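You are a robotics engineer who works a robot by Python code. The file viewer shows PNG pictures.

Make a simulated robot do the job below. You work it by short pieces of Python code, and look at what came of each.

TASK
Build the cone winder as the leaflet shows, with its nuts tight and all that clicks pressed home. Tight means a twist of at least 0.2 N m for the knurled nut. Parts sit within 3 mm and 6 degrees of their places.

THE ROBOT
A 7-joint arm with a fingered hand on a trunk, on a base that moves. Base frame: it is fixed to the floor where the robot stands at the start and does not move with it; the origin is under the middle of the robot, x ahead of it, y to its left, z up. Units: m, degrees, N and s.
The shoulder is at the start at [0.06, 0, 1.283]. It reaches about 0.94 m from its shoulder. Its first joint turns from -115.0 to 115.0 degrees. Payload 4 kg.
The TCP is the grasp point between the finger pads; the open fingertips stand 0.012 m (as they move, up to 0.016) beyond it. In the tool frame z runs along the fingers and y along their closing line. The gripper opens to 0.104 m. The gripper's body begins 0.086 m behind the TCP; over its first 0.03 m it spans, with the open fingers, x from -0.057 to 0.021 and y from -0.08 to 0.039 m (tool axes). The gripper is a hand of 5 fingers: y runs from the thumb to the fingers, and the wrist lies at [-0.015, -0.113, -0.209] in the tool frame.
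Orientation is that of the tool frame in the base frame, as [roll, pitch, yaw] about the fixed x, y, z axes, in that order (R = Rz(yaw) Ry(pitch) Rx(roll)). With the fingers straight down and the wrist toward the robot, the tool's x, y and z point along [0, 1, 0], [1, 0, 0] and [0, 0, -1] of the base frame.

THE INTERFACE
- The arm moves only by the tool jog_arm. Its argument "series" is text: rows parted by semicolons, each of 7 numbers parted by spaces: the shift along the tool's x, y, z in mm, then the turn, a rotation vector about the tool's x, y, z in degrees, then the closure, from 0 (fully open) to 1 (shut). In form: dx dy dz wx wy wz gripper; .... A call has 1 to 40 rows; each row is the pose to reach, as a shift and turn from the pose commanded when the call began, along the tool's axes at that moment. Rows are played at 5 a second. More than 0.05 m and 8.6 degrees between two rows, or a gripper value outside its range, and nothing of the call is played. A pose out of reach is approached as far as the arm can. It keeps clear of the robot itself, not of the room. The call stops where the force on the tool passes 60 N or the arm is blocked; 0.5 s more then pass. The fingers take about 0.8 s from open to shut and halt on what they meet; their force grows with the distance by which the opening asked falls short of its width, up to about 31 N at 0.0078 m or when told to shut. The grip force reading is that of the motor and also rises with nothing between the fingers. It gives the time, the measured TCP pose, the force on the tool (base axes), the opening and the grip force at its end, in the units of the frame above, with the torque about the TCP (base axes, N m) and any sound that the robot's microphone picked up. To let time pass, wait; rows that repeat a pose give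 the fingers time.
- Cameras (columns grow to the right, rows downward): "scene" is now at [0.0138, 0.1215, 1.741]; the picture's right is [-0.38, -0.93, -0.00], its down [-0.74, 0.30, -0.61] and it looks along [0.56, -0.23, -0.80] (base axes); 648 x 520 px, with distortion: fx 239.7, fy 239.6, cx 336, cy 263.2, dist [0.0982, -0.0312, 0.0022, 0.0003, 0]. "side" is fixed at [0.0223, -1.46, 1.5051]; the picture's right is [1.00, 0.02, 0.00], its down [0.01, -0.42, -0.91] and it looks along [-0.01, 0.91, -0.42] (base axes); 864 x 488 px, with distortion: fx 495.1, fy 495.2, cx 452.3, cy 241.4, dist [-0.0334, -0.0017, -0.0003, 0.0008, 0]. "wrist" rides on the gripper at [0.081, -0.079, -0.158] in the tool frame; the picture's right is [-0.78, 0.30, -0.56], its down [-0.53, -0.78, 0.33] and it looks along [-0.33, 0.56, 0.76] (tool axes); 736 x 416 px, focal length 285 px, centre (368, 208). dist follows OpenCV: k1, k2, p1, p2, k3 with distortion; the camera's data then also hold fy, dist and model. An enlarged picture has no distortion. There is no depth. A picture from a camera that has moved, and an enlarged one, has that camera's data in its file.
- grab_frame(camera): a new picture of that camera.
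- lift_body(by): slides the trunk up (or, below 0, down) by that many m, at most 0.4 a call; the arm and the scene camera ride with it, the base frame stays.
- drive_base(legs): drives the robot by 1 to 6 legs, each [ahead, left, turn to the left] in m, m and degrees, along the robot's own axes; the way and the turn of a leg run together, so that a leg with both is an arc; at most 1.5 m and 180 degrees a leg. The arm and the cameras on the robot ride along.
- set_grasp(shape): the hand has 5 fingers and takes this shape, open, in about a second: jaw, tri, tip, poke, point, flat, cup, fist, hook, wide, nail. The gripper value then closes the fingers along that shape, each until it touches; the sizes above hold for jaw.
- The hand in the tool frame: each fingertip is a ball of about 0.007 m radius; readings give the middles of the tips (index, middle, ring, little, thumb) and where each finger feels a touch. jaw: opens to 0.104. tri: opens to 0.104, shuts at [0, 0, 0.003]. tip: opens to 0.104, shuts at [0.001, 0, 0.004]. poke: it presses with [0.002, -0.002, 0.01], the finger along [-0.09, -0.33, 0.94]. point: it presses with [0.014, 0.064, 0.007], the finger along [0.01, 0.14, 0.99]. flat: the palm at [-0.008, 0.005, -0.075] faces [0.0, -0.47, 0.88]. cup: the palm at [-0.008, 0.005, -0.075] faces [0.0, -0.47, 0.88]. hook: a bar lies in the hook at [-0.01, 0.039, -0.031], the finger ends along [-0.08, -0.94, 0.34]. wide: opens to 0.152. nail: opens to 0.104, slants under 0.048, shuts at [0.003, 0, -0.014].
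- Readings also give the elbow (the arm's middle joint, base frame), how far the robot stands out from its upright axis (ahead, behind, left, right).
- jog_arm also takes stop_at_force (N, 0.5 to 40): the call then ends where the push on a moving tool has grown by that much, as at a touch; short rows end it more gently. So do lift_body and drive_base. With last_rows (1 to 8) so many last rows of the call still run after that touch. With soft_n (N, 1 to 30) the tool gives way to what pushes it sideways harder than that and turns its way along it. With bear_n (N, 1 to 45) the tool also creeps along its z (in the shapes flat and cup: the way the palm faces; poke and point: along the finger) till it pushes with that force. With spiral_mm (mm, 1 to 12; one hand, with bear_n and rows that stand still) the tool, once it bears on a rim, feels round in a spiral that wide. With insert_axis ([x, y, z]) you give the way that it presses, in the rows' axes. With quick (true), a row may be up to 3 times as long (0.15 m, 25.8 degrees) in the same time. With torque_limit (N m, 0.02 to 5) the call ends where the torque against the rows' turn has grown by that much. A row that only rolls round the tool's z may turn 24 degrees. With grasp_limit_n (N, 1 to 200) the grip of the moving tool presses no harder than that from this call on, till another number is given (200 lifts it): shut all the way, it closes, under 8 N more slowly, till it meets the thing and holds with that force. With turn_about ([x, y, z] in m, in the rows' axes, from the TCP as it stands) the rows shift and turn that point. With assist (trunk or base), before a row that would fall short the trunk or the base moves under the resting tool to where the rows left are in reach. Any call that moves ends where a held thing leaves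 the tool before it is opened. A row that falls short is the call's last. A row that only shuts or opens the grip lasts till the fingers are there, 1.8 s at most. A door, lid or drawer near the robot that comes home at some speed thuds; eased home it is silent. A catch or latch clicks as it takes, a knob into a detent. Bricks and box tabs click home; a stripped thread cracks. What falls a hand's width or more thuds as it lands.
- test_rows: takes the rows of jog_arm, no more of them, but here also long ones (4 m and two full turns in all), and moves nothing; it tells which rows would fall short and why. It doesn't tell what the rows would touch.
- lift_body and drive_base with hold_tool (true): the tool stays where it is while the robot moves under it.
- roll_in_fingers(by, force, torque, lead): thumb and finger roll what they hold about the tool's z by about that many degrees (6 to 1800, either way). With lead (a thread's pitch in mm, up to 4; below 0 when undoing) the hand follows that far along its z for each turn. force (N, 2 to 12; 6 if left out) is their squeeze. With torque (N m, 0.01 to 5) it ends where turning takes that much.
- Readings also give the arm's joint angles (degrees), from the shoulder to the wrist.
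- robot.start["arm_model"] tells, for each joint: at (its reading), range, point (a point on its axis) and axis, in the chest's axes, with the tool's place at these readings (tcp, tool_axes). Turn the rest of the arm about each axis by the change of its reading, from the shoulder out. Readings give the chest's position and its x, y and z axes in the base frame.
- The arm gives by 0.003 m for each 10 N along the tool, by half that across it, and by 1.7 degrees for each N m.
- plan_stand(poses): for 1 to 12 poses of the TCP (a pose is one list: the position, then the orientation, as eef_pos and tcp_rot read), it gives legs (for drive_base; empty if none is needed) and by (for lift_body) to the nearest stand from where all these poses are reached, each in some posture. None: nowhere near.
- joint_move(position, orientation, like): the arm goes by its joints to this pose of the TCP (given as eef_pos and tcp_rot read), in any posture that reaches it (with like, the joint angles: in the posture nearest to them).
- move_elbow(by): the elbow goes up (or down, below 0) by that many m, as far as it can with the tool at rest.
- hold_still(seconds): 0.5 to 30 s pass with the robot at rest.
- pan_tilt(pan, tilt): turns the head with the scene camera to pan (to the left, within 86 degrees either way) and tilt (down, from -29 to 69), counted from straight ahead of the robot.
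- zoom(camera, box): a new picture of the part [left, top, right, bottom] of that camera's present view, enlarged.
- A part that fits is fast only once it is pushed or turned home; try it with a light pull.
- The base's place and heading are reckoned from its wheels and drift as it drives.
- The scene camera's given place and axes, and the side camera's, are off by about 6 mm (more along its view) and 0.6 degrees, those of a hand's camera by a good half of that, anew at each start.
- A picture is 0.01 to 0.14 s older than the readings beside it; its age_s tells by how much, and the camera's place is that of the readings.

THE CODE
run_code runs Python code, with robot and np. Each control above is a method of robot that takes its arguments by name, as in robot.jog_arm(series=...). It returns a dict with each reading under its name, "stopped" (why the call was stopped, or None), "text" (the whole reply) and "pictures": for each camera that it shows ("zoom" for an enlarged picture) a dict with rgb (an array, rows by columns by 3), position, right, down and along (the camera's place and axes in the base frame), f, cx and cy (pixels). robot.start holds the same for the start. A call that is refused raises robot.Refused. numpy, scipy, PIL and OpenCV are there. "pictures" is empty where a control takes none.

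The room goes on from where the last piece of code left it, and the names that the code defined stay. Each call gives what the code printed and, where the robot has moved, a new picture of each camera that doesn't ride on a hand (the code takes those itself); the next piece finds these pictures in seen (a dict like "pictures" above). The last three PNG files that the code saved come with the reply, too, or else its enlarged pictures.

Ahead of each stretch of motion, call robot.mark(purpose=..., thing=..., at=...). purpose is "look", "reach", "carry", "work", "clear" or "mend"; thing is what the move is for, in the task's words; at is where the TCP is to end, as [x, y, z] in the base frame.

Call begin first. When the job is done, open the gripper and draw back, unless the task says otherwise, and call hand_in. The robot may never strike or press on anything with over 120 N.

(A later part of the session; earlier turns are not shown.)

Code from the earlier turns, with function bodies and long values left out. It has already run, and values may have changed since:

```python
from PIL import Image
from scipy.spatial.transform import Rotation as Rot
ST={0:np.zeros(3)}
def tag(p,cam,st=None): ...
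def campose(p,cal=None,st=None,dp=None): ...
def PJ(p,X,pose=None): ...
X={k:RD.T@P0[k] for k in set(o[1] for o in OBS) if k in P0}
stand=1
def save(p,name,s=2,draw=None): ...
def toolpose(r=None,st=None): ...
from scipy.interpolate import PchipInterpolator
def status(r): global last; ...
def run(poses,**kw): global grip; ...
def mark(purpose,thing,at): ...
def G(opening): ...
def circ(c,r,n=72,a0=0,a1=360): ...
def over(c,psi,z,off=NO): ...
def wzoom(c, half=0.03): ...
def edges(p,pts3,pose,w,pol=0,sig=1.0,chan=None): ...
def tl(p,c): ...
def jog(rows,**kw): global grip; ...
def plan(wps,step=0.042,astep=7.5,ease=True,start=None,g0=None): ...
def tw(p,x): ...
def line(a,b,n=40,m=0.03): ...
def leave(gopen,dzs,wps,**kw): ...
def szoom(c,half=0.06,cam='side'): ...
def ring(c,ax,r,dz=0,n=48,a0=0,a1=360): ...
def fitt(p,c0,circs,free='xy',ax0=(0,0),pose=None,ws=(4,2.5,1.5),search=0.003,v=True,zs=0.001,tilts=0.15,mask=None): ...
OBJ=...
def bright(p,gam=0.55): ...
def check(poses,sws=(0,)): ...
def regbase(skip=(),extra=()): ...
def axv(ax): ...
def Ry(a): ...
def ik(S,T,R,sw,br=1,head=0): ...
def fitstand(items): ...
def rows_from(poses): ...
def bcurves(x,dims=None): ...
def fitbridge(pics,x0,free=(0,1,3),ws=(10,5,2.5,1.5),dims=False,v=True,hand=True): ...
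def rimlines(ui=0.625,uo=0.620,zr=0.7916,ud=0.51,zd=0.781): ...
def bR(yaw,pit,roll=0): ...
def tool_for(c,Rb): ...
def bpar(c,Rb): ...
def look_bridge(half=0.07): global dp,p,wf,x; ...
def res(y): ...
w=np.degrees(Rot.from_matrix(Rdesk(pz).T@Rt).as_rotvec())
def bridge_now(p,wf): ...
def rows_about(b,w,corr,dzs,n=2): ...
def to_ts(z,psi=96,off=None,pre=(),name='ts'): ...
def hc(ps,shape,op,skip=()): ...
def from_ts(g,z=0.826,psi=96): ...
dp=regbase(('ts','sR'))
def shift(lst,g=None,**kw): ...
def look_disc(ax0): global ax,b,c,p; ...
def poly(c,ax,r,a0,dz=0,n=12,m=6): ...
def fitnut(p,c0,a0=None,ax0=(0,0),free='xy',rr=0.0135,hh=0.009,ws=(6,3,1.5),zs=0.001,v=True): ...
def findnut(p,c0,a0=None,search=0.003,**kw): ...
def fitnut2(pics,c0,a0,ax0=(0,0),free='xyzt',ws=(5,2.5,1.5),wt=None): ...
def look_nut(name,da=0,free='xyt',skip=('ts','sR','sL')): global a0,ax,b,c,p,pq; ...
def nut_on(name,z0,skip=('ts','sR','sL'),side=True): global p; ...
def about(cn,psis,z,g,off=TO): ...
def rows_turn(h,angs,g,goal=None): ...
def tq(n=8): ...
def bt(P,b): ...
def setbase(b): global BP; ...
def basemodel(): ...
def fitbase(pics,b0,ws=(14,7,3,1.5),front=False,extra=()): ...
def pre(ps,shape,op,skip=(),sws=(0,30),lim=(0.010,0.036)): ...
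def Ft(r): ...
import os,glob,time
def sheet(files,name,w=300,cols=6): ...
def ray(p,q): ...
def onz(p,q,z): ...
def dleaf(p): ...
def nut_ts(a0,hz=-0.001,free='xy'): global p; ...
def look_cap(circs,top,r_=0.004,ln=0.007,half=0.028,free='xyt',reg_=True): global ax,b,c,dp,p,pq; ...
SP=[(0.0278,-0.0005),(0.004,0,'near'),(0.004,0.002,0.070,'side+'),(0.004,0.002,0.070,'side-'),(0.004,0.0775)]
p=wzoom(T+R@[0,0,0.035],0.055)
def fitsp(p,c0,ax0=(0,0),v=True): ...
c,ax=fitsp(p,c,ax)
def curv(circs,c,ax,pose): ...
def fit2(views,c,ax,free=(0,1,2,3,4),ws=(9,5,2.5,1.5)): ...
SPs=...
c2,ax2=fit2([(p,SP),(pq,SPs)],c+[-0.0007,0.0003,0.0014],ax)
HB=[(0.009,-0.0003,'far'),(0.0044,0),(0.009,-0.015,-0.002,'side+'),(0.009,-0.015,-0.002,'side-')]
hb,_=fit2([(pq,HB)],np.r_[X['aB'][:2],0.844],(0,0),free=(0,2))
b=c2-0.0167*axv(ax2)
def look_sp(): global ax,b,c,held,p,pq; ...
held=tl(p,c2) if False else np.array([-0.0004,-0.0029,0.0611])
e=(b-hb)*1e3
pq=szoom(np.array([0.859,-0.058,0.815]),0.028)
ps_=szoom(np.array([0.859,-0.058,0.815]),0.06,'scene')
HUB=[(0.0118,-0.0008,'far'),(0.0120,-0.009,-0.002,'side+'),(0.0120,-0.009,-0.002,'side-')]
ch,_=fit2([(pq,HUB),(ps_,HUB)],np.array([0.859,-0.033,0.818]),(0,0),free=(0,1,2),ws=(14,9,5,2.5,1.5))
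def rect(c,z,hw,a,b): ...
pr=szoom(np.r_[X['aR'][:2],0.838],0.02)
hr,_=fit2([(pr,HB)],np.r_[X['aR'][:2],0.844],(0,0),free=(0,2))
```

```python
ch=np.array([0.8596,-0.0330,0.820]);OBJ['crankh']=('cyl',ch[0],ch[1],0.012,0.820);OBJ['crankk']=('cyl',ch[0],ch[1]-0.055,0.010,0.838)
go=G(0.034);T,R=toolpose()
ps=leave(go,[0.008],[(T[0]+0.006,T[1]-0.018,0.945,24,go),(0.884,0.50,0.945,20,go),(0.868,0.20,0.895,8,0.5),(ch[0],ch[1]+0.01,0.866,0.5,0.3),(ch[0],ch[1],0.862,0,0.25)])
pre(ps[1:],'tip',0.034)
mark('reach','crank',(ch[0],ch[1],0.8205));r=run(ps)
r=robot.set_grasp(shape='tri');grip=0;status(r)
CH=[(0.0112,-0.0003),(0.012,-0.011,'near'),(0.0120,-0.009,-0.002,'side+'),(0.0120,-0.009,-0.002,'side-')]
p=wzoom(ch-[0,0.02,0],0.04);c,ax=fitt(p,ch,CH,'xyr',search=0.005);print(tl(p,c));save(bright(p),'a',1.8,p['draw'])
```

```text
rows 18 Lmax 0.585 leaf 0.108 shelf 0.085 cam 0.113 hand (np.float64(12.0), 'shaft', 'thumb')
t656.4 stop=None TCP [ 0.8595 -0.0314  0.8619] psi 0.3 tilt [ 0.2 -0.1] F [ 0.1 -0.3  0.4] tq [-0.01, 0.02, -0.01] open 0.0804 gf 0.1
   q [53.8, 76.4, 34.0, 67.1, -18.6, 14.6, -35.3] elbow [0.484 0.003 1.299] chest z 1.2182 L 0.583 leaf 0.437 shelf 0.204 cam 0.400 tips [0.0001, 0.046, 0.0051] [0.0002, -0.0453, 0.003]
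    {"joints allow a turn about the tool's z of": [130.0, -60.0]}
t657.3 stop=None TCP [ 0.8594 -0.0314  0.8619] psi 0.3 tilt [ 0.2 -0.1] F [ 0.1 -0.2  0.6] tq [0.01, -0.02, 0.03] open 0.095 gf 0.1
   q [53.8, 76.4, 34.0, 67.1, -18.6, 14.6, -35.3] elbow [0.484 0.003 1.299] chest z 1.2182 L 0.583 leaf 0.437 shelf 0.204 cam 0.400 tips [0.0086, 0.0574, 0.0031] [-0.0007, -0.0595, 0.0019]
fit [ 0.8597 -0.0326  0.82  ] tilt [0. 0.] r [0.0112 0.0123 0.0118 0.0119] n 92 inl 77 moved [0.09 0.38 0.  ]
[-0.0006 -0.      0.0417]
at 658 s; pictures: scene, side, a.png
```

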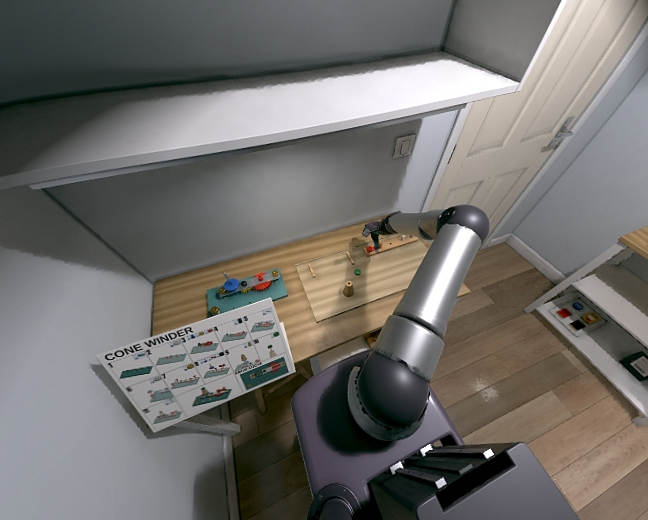

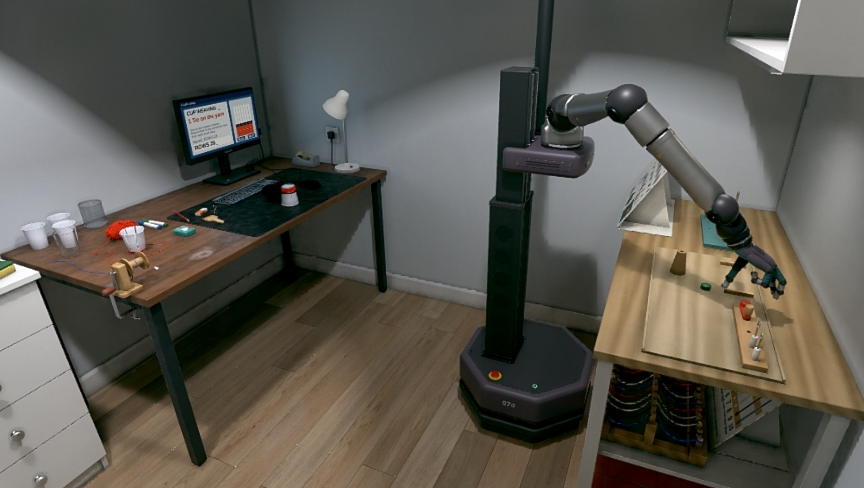

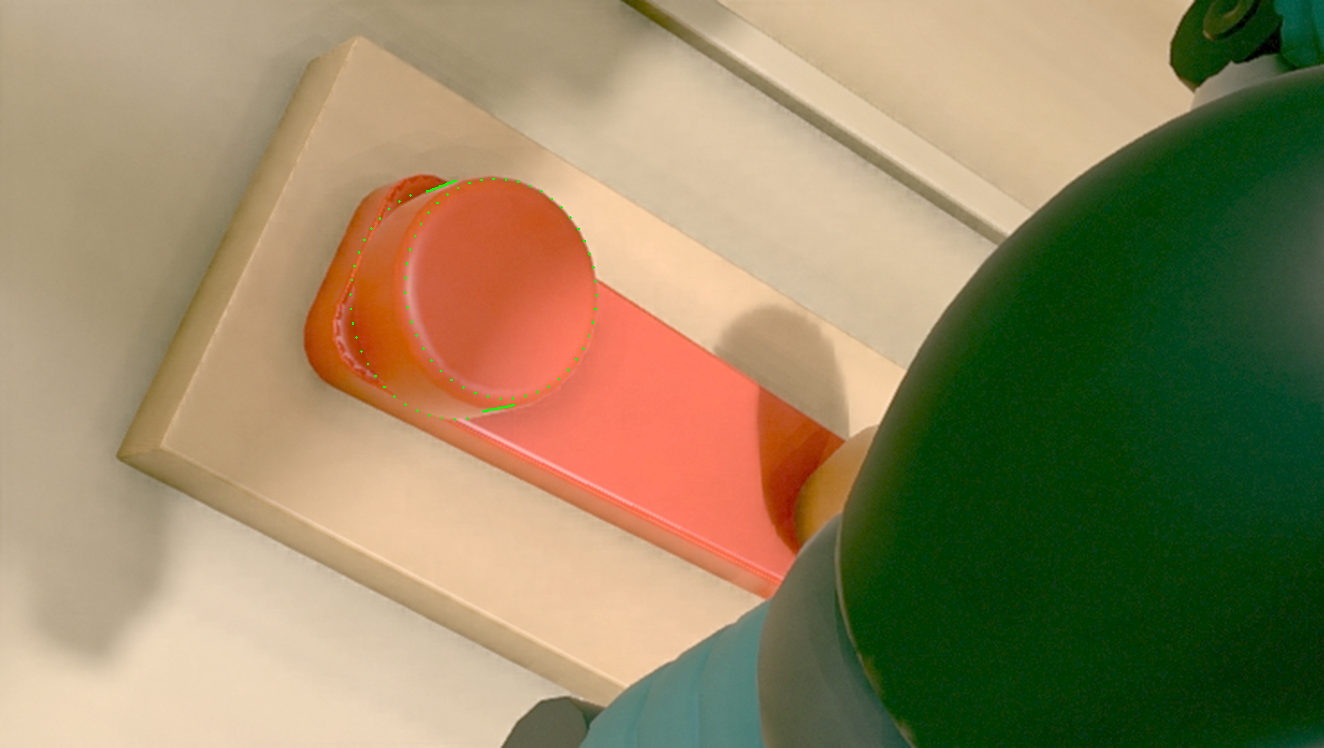

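```python
h=tl(p,c);dx,dy=(h[:2]-[0,0.0005])*1e3;go=G(0.035)
r=jog([[dx*0.5,dy*0.5,8,0,0,0,0.25],[dx,dy,20,0,0,0,0.5],[dx,dy,32,0,0,0,go],[dx,dy,38.5,0,0,0,go],[dx,dy,40.5,0,0,0,go]])
CH=[(0.0112,-0.0003),(0.012,-0.011,'near'),(0.0119,-0.009,-0.002,'side+'),(0.0119,-0.009,-0.002,'side-')]
p=wzoom(ch-[0,0.01,0],0.035);c,ax=fitt(p,c,CH,'xy',search=0.004);print(tl(p,c));save(bright(p),'a',1.5,p['draw'])
pq=szoom(ch,0.025);save(bright(pq),'b',1.5)
```

```text
t661.1 stop=None TCP [ 0.8588 -0.031   0.8203] psi 0.3 tilt [ 0.2 -0.1] F [-0.1 -0.2 -0.5] tq [-0.01, -0.02, 0.0] open 0.0343 gf 0.1
   q [53.4, 81.9, 34.1, 63.8, -19.3, 12.9, -37.2] elbow [0.493 0.001 1.264] chest z 1.2181 L 0.594 leaf 0.430 shelf 0.228 cam 0.403 tips [0.0097, 0.0239, 0.0037] [-0.0004, -0.0257, 0.0027]
    {"joints allow a turn about the tool's z of": [130.0, -50.0]}
fit [ 0.8588 -0.0333  0.82  ] tilt [0. 0.] r [0.0112 0.012  0.0119 0.0119] n 83 inl 60 moved [-0.88 -0.65  0.  ]
[-0.0005 -0.0005  0.0008]
at 661 s; pictures: scene, side, a.png, b.png
```

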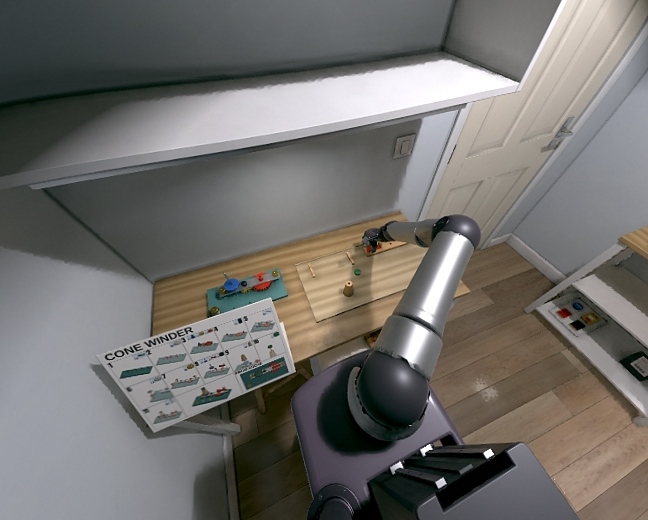

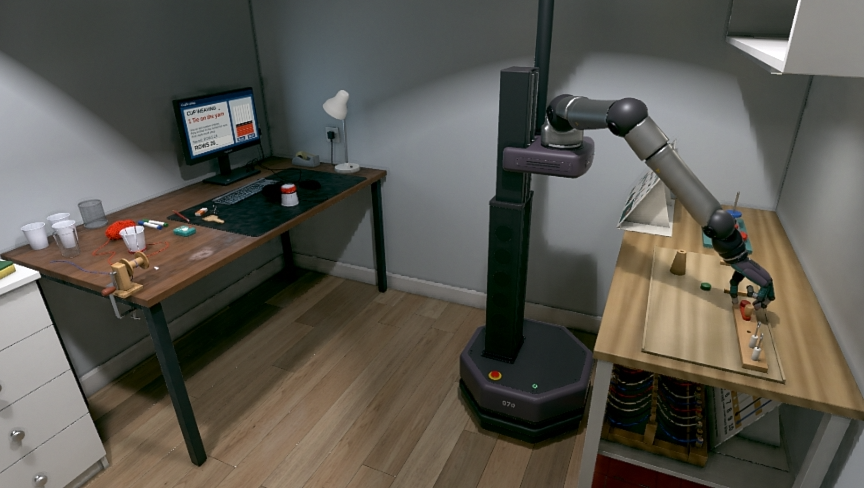

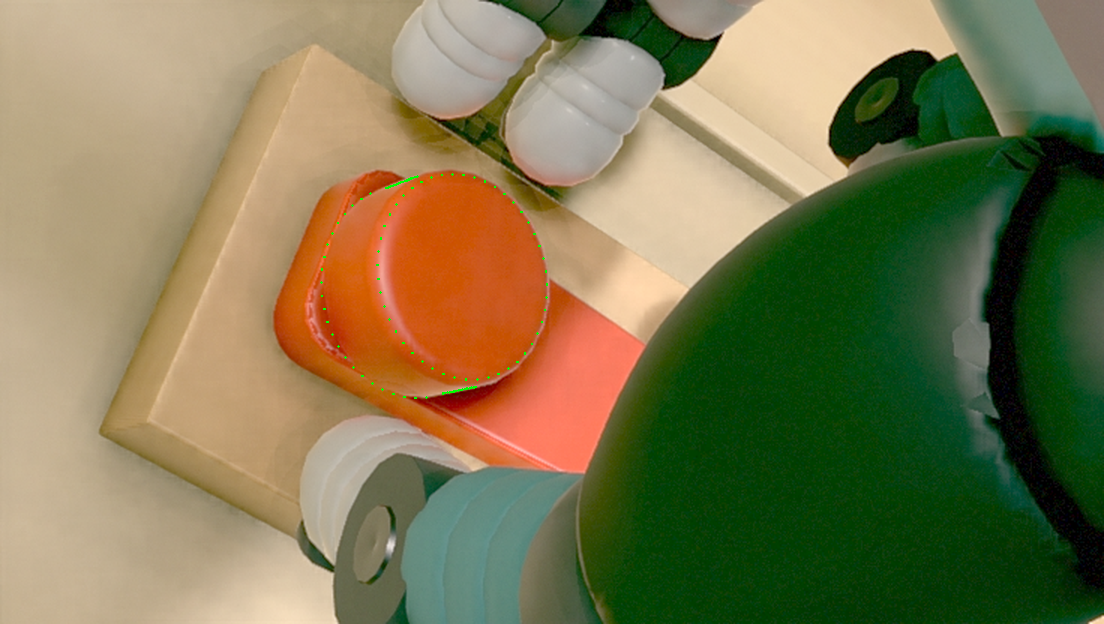

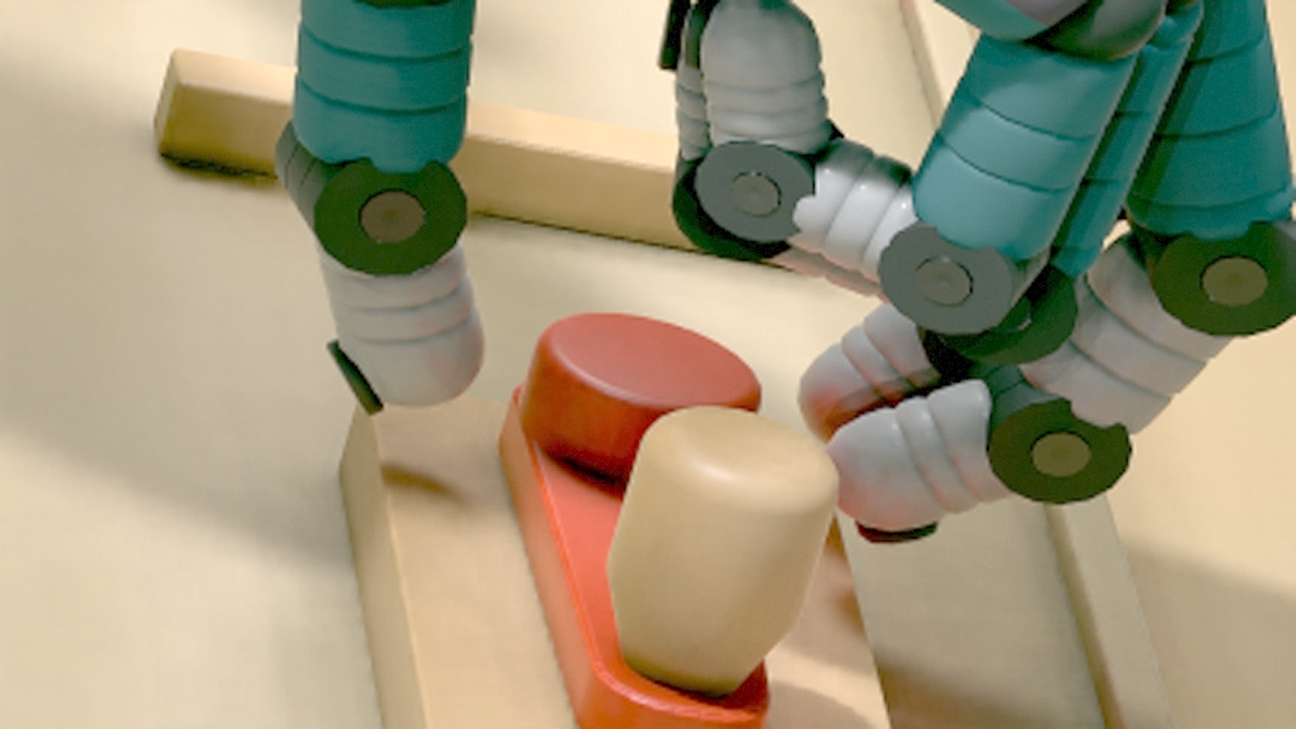

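```python
r=jog([[-0.3,-0.6,0.8,0,0,0,1]],grasp_limit_n=7.5);print(r['fingertips'])
p=wzoom(ch-[0,0.01,0],0.035);c,ax=fitt(p,c,CH,'xyt',search=0.003);held=tl(p,c);print(held)
if r['touch'][0] and r['touch'][1] and r['touch'][4]:
    mark('carry','crank',(hr[0],hr[1],0.8645))
    r=shift([(0,0,-dz) for dz in (3,8,15,24)])
    T,R=toolpose();p=wzoom(T+R@[-0.01,0,0.005],0.035);c,ax=fitt(p,tw(p,held),CH,'xyt',search=0.003);held=tl(p,c);print(held)
save(bright(p),'a',1.5,p['draw'])
pq=szoom(c-[0,0.02,0.008],0.028);save(bright(pq),'b',1.5)
ps_=szoom(c-[0,0.02,0.008],0.06,'scene');save(bright(ps_),'c',1.5)
```

```text
t661.9 stop=None TCP [ 0.8583 -0.0311  0.8199] psi 0.3 tilt [ 0.2 -0.1] F [0.6 0.3 2.1] tq [-0.02, -0.04, 0.01] open 0.0124 gf 2.9
   q [53.5, 81.9, 34.2, 63.9, -19.4, 12.8, -37.2] elbow [0.49  0.002 1.266] chest z 1.2182 L 0.594 leaf 0.430 shelf 0.229 cam 0.403 tips [0.0084, 0.0137, 0.0046] [0.0009, -0.018, 0.0041]
    {'touch': [[0.0063, 0.0102, 0.0082], [-0.0071, 0.0103, 0.0069], None, None, [-0.0003, -0.0118, 0.0036]], "joints allow a turn about the tool's z of": [130.0, -50.0]}
[[0.0084, 0.0137, 0.0046], [-0.0095, 0.015, 0.0053], [-0.0245, -0.0066, -0.0561], [-0.0363, -0.0081, -0.0618], [0.0009, -0.018, 0.0041]]
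fit [ 0.8577 -0.033   0.82  ] tilt [-0.9 -0.7] r [0.0112 0.012  0.0119 0.0119] n 77 inl 67 moved [-1.13  0.31  0.  ]
[-0.0002 -0.001  -0.0004]
t663.4 stop=None TCP [ 0.8587 -0.0319  0.845 ] psi 0.3 tilt [ 0.2 -0. ] F [-0.4  0.  -0.5] tq [0.0, 0.02, -0.01] open 0.0131 gf 7.7
   q [53.8, 78.7, 34.0, 66.0, -18.8, 13.7, -36.2] elbow [0.487 0.003 1.286] chest z 1.2181 L 0.588 leaf 0.435 shelf 0.214 cam 0.401 tips [0.0091, 0.0122, 0.0044] [0.0007, -0.0172, 0.0032]
    {'touch': [[0.0061, 0.009, 0.0064], [-0.0065, 0.0101, 0.0056], None, None, [-0.0015, -0.0127, 0.0038]], "joints allow a turn about the tool's z of": [130.0, -60.0]}
fit [ 0.8581 -0.0318  0.8433] tilt [0.9 2.3] r [0.0112 0.012  0.0119 0.0119] n 84 inl 66 moved [ 0.59 -0.7   0.  ]
[-0.0009 -0.0004 -0.0004]
at 663 s; pictures: scene, side, a.png, b.png, c.png
```

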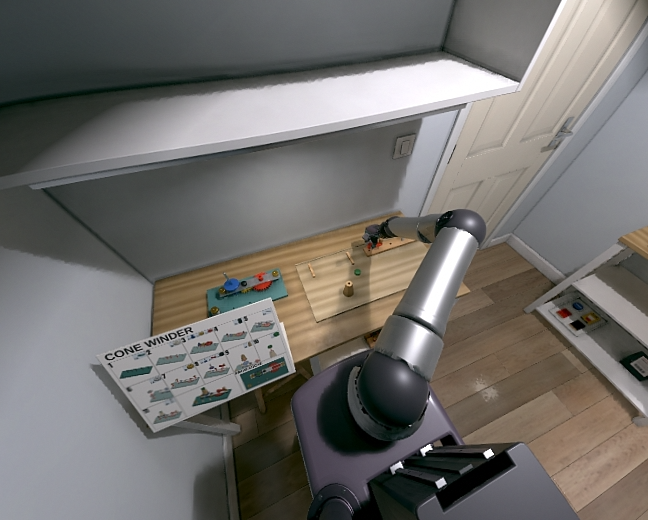

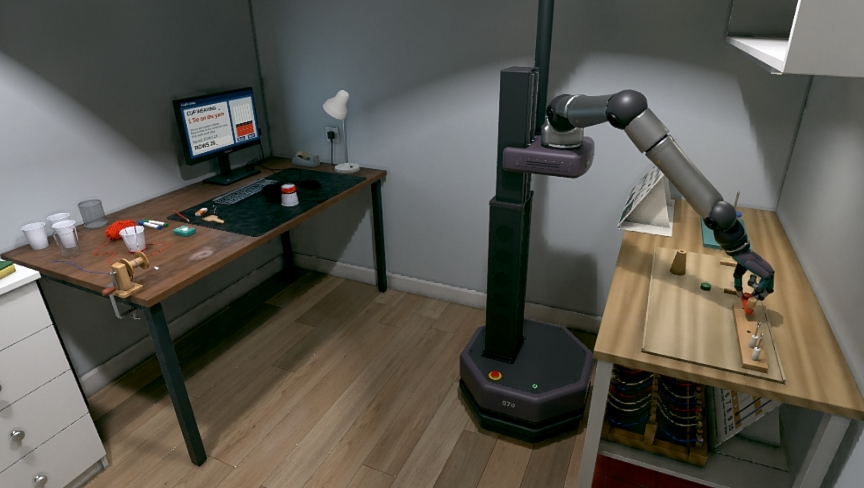

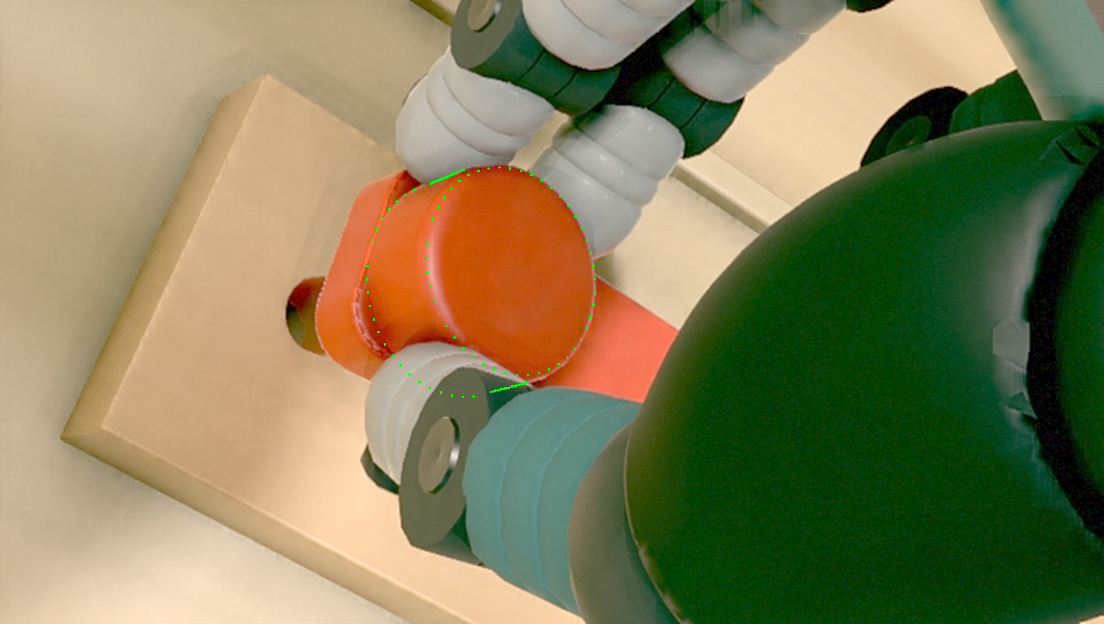

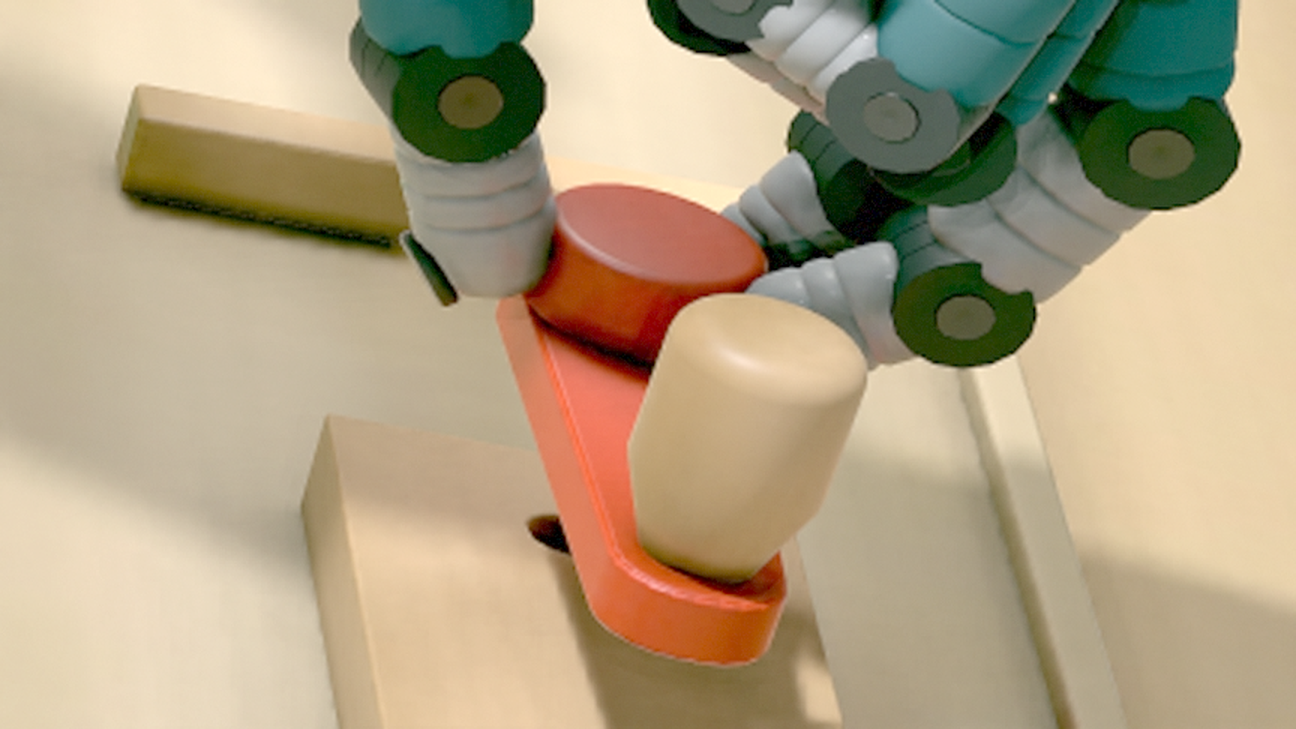

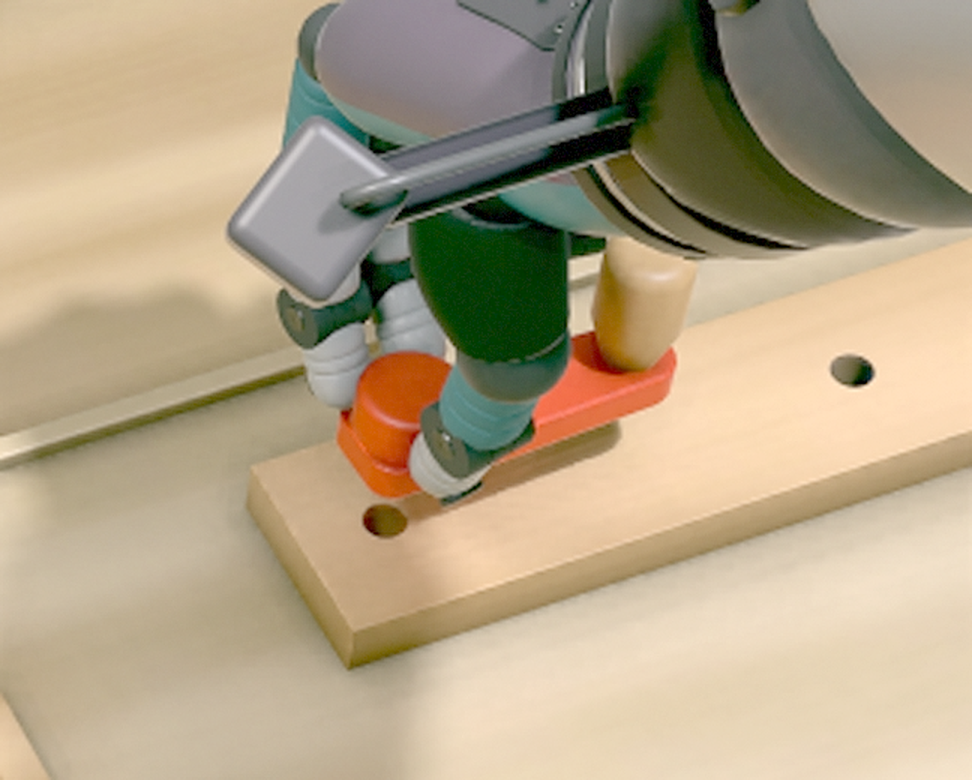

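```python
for k in('crankh','crankk'):OBJ.pop(k,None)
OBJ['hubR']=('cyl',hr[0],hr[1],0.009,0.8443)
t=over(hr,0.3,0.880,held)
ps=plan([(0.860,-0.01,0.865,0.3,1),(0.868,0.20,0.888,0.3,1),(t[0],t[1]-0.05,0.890,0.3,1),(t[0],t[1]-0.003,0.885,0.3,1),(*t,1)],step=0.036)
pre(ps,'tri',0.015)
r=run(ps)
CHs=[(0.0118,-0.0008,'far'),(0.0120,-0.009,-0.002,'side+'),(0.0120,-0.009,-0.002,'side-')]
def look_cr():
    global p,pq,c,ax,b,held
    T,R=toolpose();dp=regbase(('ts','sR','sL'))
    p=wzoom(T+R@[-0.005,0,0.012],0.035);p['dp']=dp;c,ax=fitt(p,tw(p,held),CH,'xyt',search=0.003);held=tl(p,c);b=c-0.0285*axv(ax)
    print('held',held,'peg err mm',(b-hr)*1e3)
    save(bright(p),'a',1.4,p['draw']+[(PJ(p,circ(hr-[0,0,dz],0.009,32)),(0,0,255)) for dz in(0,0.019)])
    pq=szoom(c-[0,0.015,0.015],0.024)
    save(bright(pq),'b',1.6,[(PJ(pq,cv_),(0,255,0)) for cv_ in curv(CHs,c,ax,campose(pq))]+[(PJ(pq,ring(c,ax,0.004,dz,16)),(0,255,0)) for dz in(-0.02,-0.0285)]+[(PJ(pq,circ(hr,r_,32)),(0,0,255)) for r_ in(0.0044,0.009)]+[(PJ(pq,ring(c+Rot.from_rotvec([ax[0],ax[1],0]).apply([0,-0.055,0]),ax,0.010,0.015,32)),(0,255,0))])
look_cr()
```

```text
rows 16 Lmax 0.577 leaf 0.082 shelf 0.097 cam 0.141 hand (np.float64(25.2), 'hubR', 'index')
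t667.9 stop=None TCP [0.8756 0.4733 0.8802] psi 0.1 tilt [-0.1 -0.1] F [-0.6  0.2 -0.5] tq [0.01, -0.03, 0.01] open 0.0131 gf 7.3
   q [-33.9, 64.9, -20.2, 82.7, 26.1, 0.7, 4.5] elbow [0.545 0.456 1.366] chest z 1.2171 L 0.525 leaf 0.079 shelf 0.135 cam 0.141 tips [0.0091, 0.0122, 0.0044] [0.0007, -0.0172, 0.0032]
    {'touch': [[0.0063, 0.0087, 0.0049], [-0.0073, 0.0093, 0.0049], None, None, [-0.0002, -0.0121, 0.004]], "joints allow a turn about the tool's z of": [110.0, -130.0]}
reg dp [ 2.83 -1.15  0.79] [ 0.009  0.012 -0.018] n 69 inl 67 med 0.22
fit [0.8781 0.4709 0.8804] tilt [-0.9  0.8] r [0.0112 0.012  0.0119 0.0119] n 81 inl 61 moved [0.93 0.66 0.  ]
held [-0.0002  0.0005 -0.0004] peg err mm [ 2.5698 -1.9593  7.5453]
at 668 s; pictures: scene, side, a.png, b.png
```

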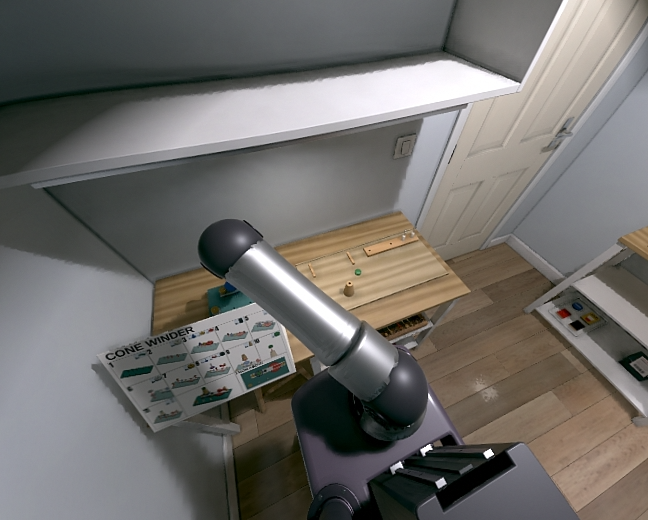

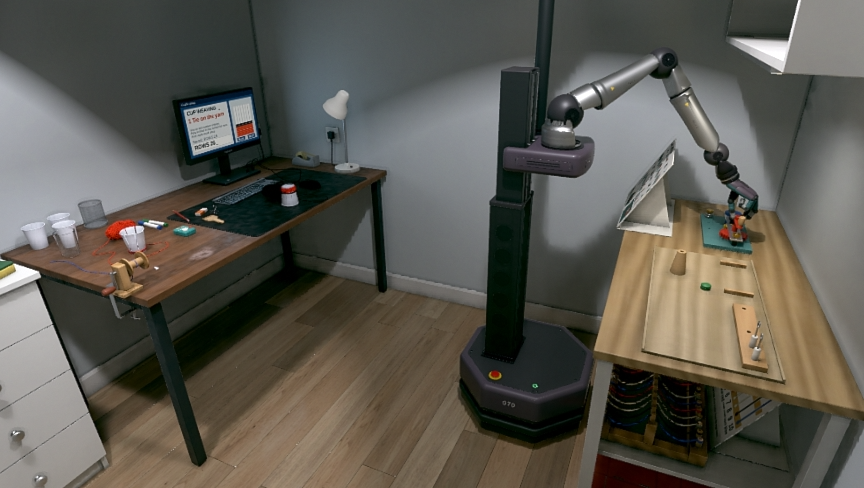

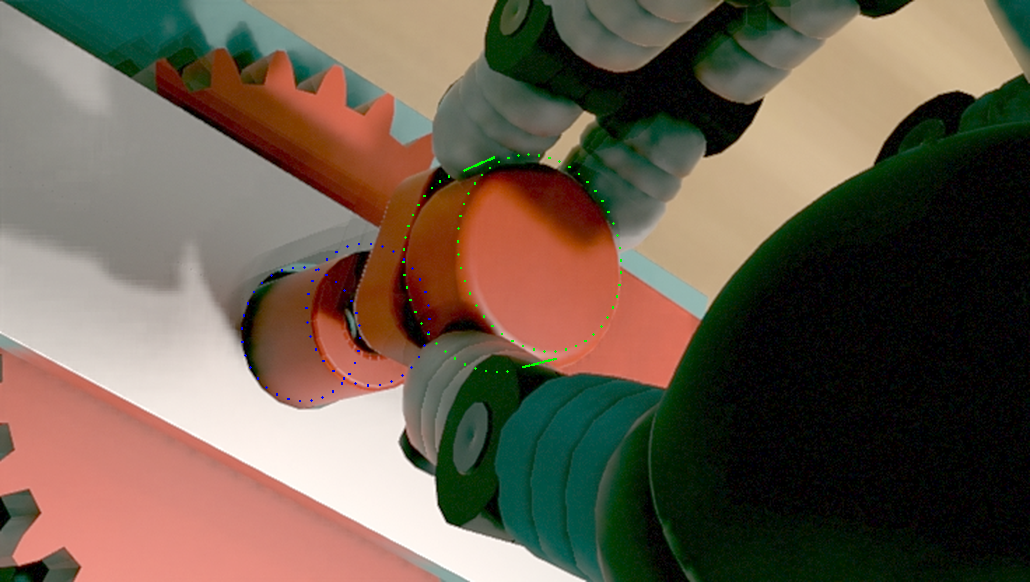

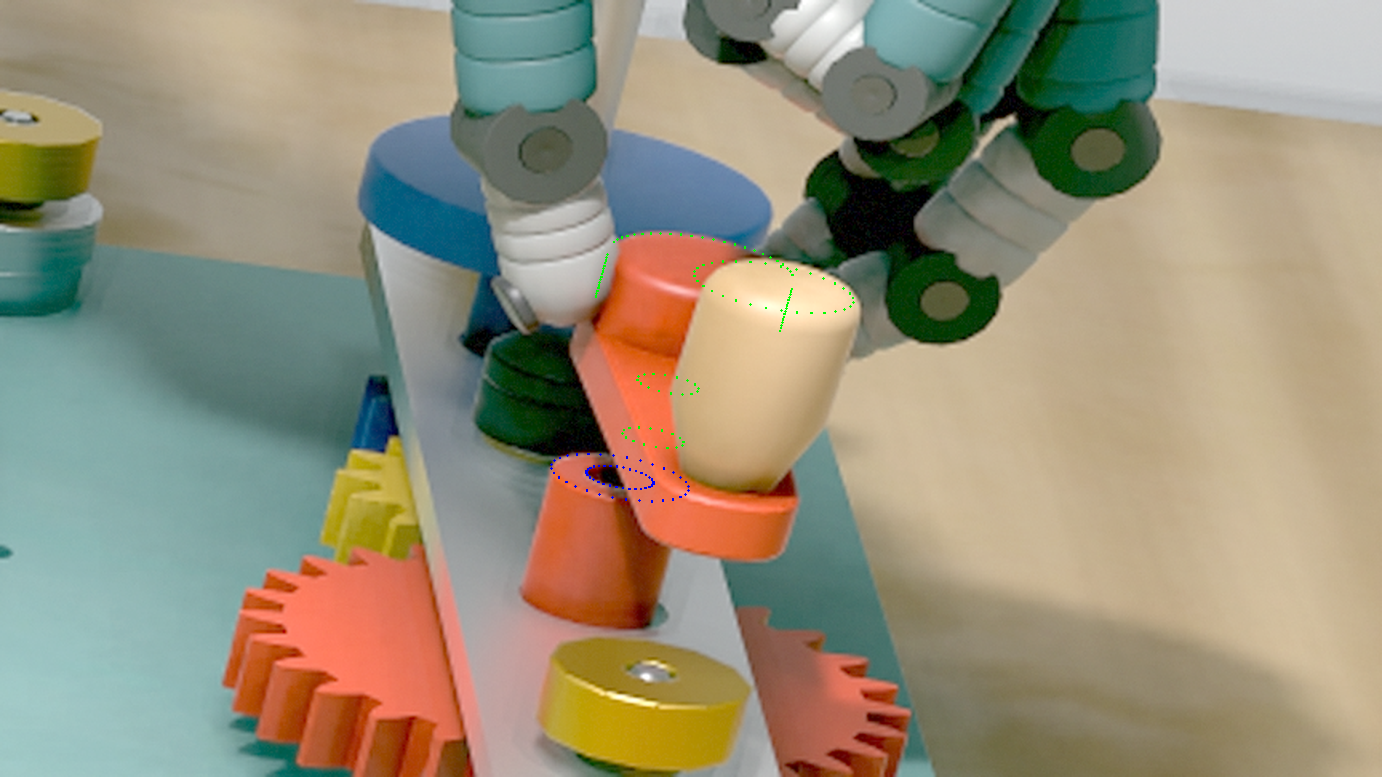

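```python
import json
fs=sorted(glob.glob('pics/*_zoom.png'),key=lambda f:int(os.path.basename(f).split('_')[0]))
sheet(fs[-24:],'a.png',cols=6); print(open(fs[-1][:-4]+'.json').read())
```

```text
{"position": [0.0223, -1.46, 1.5051], "right": [0.9999, 0.0155, 0.0], "down": [0.0065, -0.4219, -0.9066], "along": [-0.014, 0.9065, -0.4219], "f": 7160.3, "cx": -3750.5, "cy": 533.0, "age_s": 0.041}
at 668 s; pictures: a.png
```

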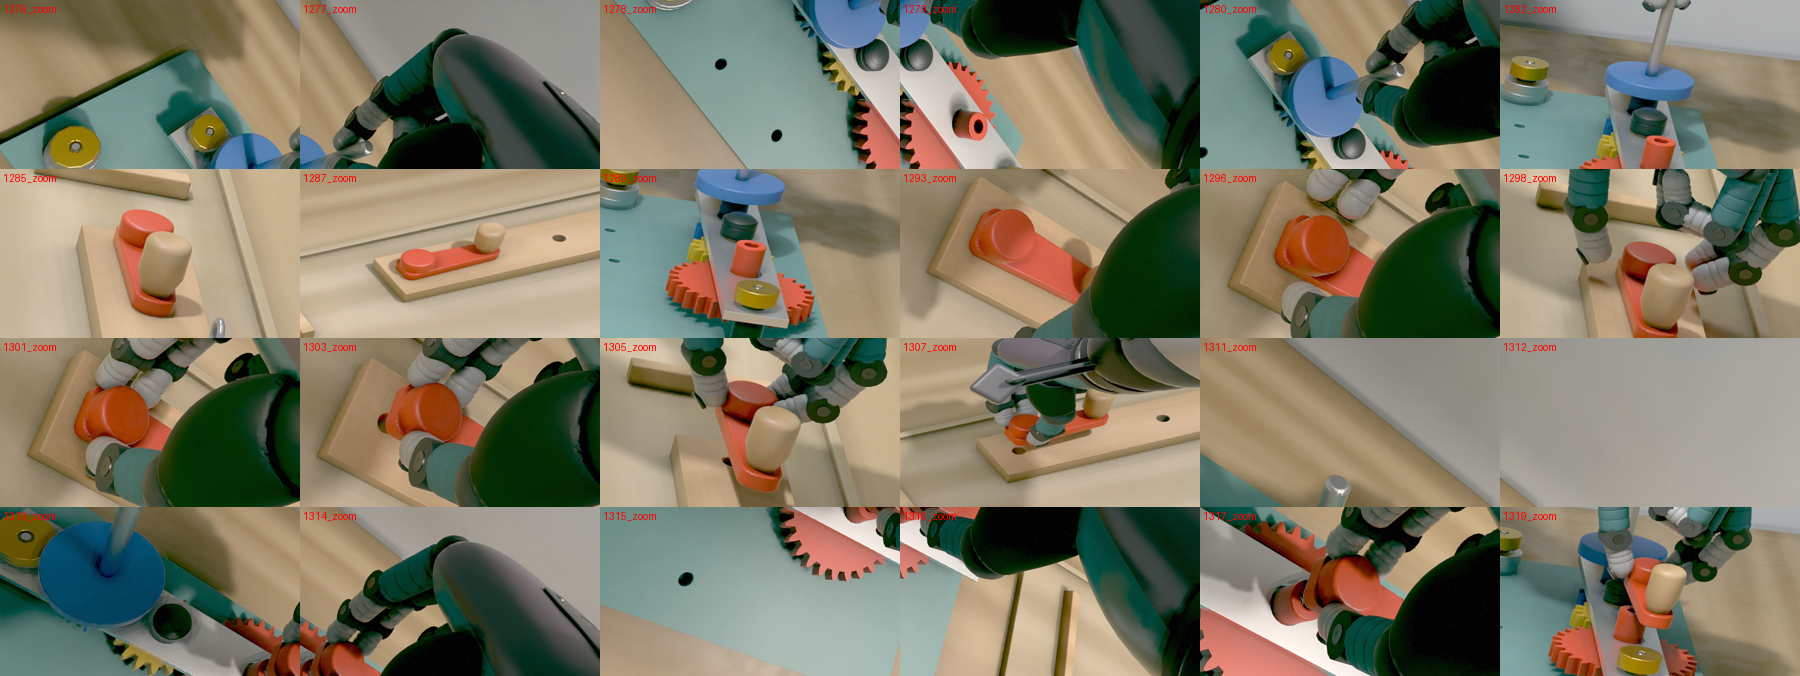

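```python
def load(n,cam):
    j=json.load(open(f'pics/{n}_zoom.json'));q={k:(np.array(v) if isinstance(v,list) else v) for k,v in j.items()};q['rgb']=np.array(Image.open(f'pics/{n}_zoom.png').convert('RGB'));return tag(q,cam)
w0=load(1296,'wrist');s0=load(1285,'side')
cw0,_=fitt(w0,np.array([0.8588,-0.0333,0.82]),CH,'xy',search=0);cs0,_=fit2([(s0,CHs)],np.array([0.8603,-0.0321,0.820]),(0,0),free=(0,1))
def trace(q,pts,sc,z,c0,n=14):
    pts=np.array(pts,float)/sc;s=np.r_[0,np.cumsum(np.linalg.norm(np.diff(pts,axis=0),axis=1))];F=PchipInterpolator(s,pts)(np.linspace(0,s[-1],n))
    P=np.array([onz(q,f,z) for f in F]);e=edges(q,P,campose(q),3.0);P=np.array([onz(q,f if ok else g,z) for f,ok,g in zip(e[0],e[2],F)]);return P-c0
MW=[trace(w0,[(322,200),(292,265),(276,303),(277,335),(292,358)],1.5,0.801,cw0,20),trace(w0,[(556,283),(600,312)],1.5,0.809,cw0,8),ring([0,0,0],(0,0),0.0112,-0.0003,20,-150,-10)]
MS=[trace(s0,[(594,400),(678,690)],1.8,0.801,cs0),trace(s0,[(628,378),(703,628)],1.8,0.809,cs0),trace(s0,[(692,722),(740,748),(800,762),(860,763),(898,742)],1.8,0.801,cs0),
    trace(s0,[(765,352),(800,328),(850,321),(910,335),(965,365),(990,398)],1.8,0.8365,cs0),ring([0,0,0],(0,0),0.0118,-0.0008,12,85,150)]
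save(bright(w0),'a',1.2,[(PJ(w0,m+cw0),(0,255,0)) for m in MW]);save(bright(s0),'b',1.2,[(PJ(s0,m+cs0),(0,255,0)) for m in MS])
def fit6(views,c,w,ws=(8,4,2.5,1.5),pri=(.003,.003,.002,.06,.06,.06)):
    y=np.r_[c,w];y0=y.copy();poses=[campose(q) for q,_ in views]
    def tf(m,y): return y[:3]+Rot.from_rotvec(y[3:]).apply(m)
    for w_ in ws:
        E=[[edges(q,tf(m,y),po,w_) for m in M] for (q,M),po in zip(views,poses)]
        s=least_squares(lambda yy:np.r_[np.concatenate([np.sum((PJ(q,tf(m,yy),po)-e[0])*e[1],1)[e[2]] for (q,M),po,Es in zip(views,poses,E) for m,e in zip(M,Es)]),(yy-y0)/pri],y,x_scale=[1e-4]*3+[.01]*3,loss='cauchy',f_scale=max(0.4,w_/5));y=s.x
    for (q,M),po in zip(views,poses): q['draw']=[(PJ(q,tf(m,y),po),(0,255,0)) for m in M]
    print('fit6',y[:3],'rot',np.round(np.degrees(y[3:]),1),'inl',int((np.abs(s.fun)<0.8).sum()),len(s.fun));return y[:3],y[3:]
```

```text
fit [ 0.8588 -0.0333  0.82  ] tilt [0. 0.] r [0.0112 0.012  0.0119 0.0119] n 83 inl 62 moved [0.01 0.02 0.  ]
fit2 [ 0.8604 -0.0316  0.82  ] tilt [0. 0.] inl 36 43
at 668 s; pictures: a.png, b.png
```

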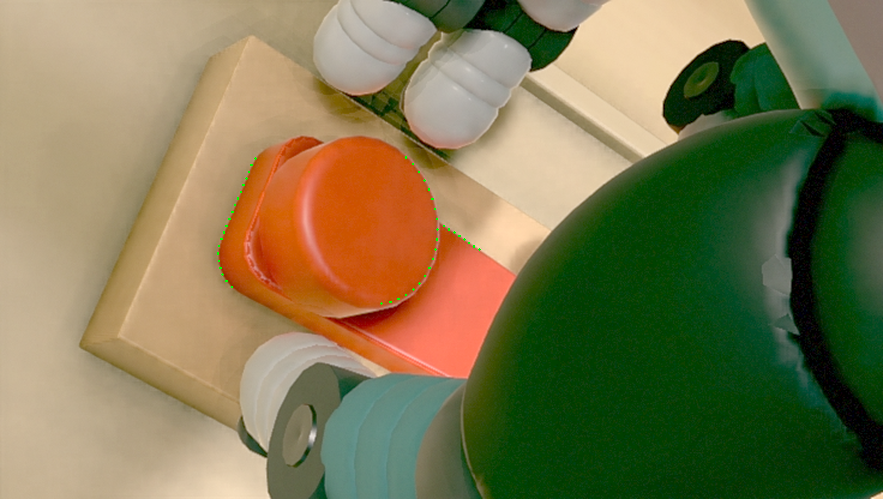

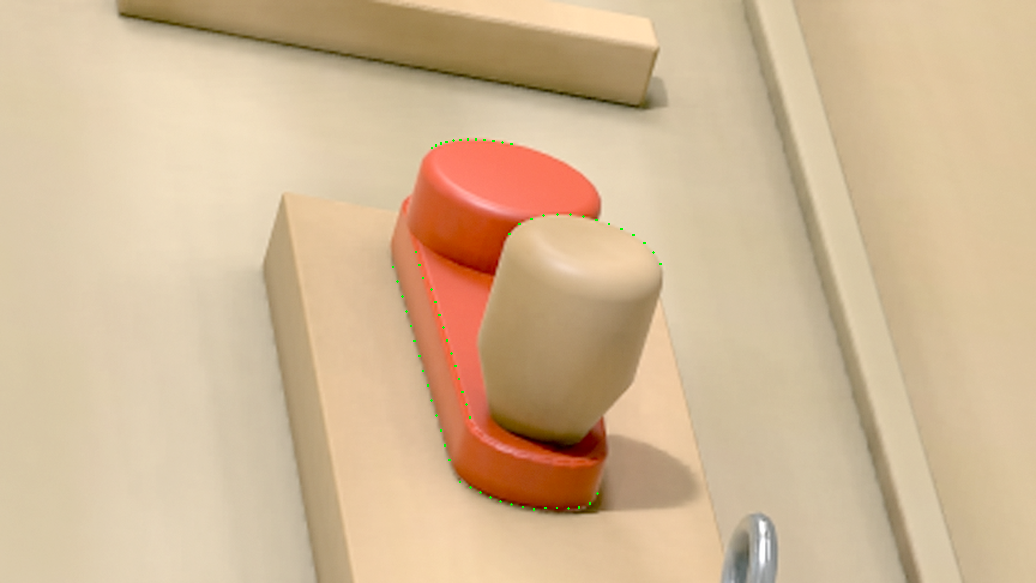

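```python
HBw=[(0.009,-0.019,'near'),(0.009,-0.017,-0.002,'side+'),(0.009,-0.017,-0.002,'side-'),(0.0087,0,'near')]
def look_cr(hub=True):
    global p,pq,c,w,b,held,dp
    T,R=toolpose();p=wzoom(T+R@[-0.003,0,0.014],0.035)
    dp=regbase(('ts','sR','sL'));p['dp']=dp
    if hub:
        hw,_=fit2([(p,HBw)],hr,(0,0),free=(0,1),ws=(7,4,2.5,1.5));dr=p['draw'];print('hub seen off',(hw-hr)*1e3)
        p['dp']=dp+np.r_[campose(p)[1].T@(hr-hw),0,0,0]
    else: dr=[]
    c=tw(p,held);pq=szoom(c-[0,0.015,0.015],0.024)
    c,w=fit6([(p,MW),(pq,MS)],c,w);held=tl(p,c);b=c+Rot.from_rotvec(w).apply([0,0,-0.0285]);print('held',held,'peg err mm',(b-hr)*1e3)
    save(bright(p),'a',1.5,p['draw']+dr);save(bright(pq),'b',1.5,pq['draw'])
held=np.array([-0.0009,-0.0004,-0.0004]);w=np.radians([0.5,1.5,0]);look_cr()
```

```text
reg dp [ 2.84 -1.14  0.72] [ 0.012  0.01  -0.014] n 68 inl 65 med 0.21
fit2 [0.8744 0.4719 0.8443] tilt [0. 0.] inl 57 71
hub seen off [-0.6899 -0.4833  0.    ]
fit6 [0.8771 0.4706 0.8801] rot [ 2.2 -2.   1.1] inl 80 104
held [-0.001  -0.0012 -0.0001] peg err mm [ 2.9636 -0.6509  7.3112]
at 668 s; pictures: a.png, b.png
```

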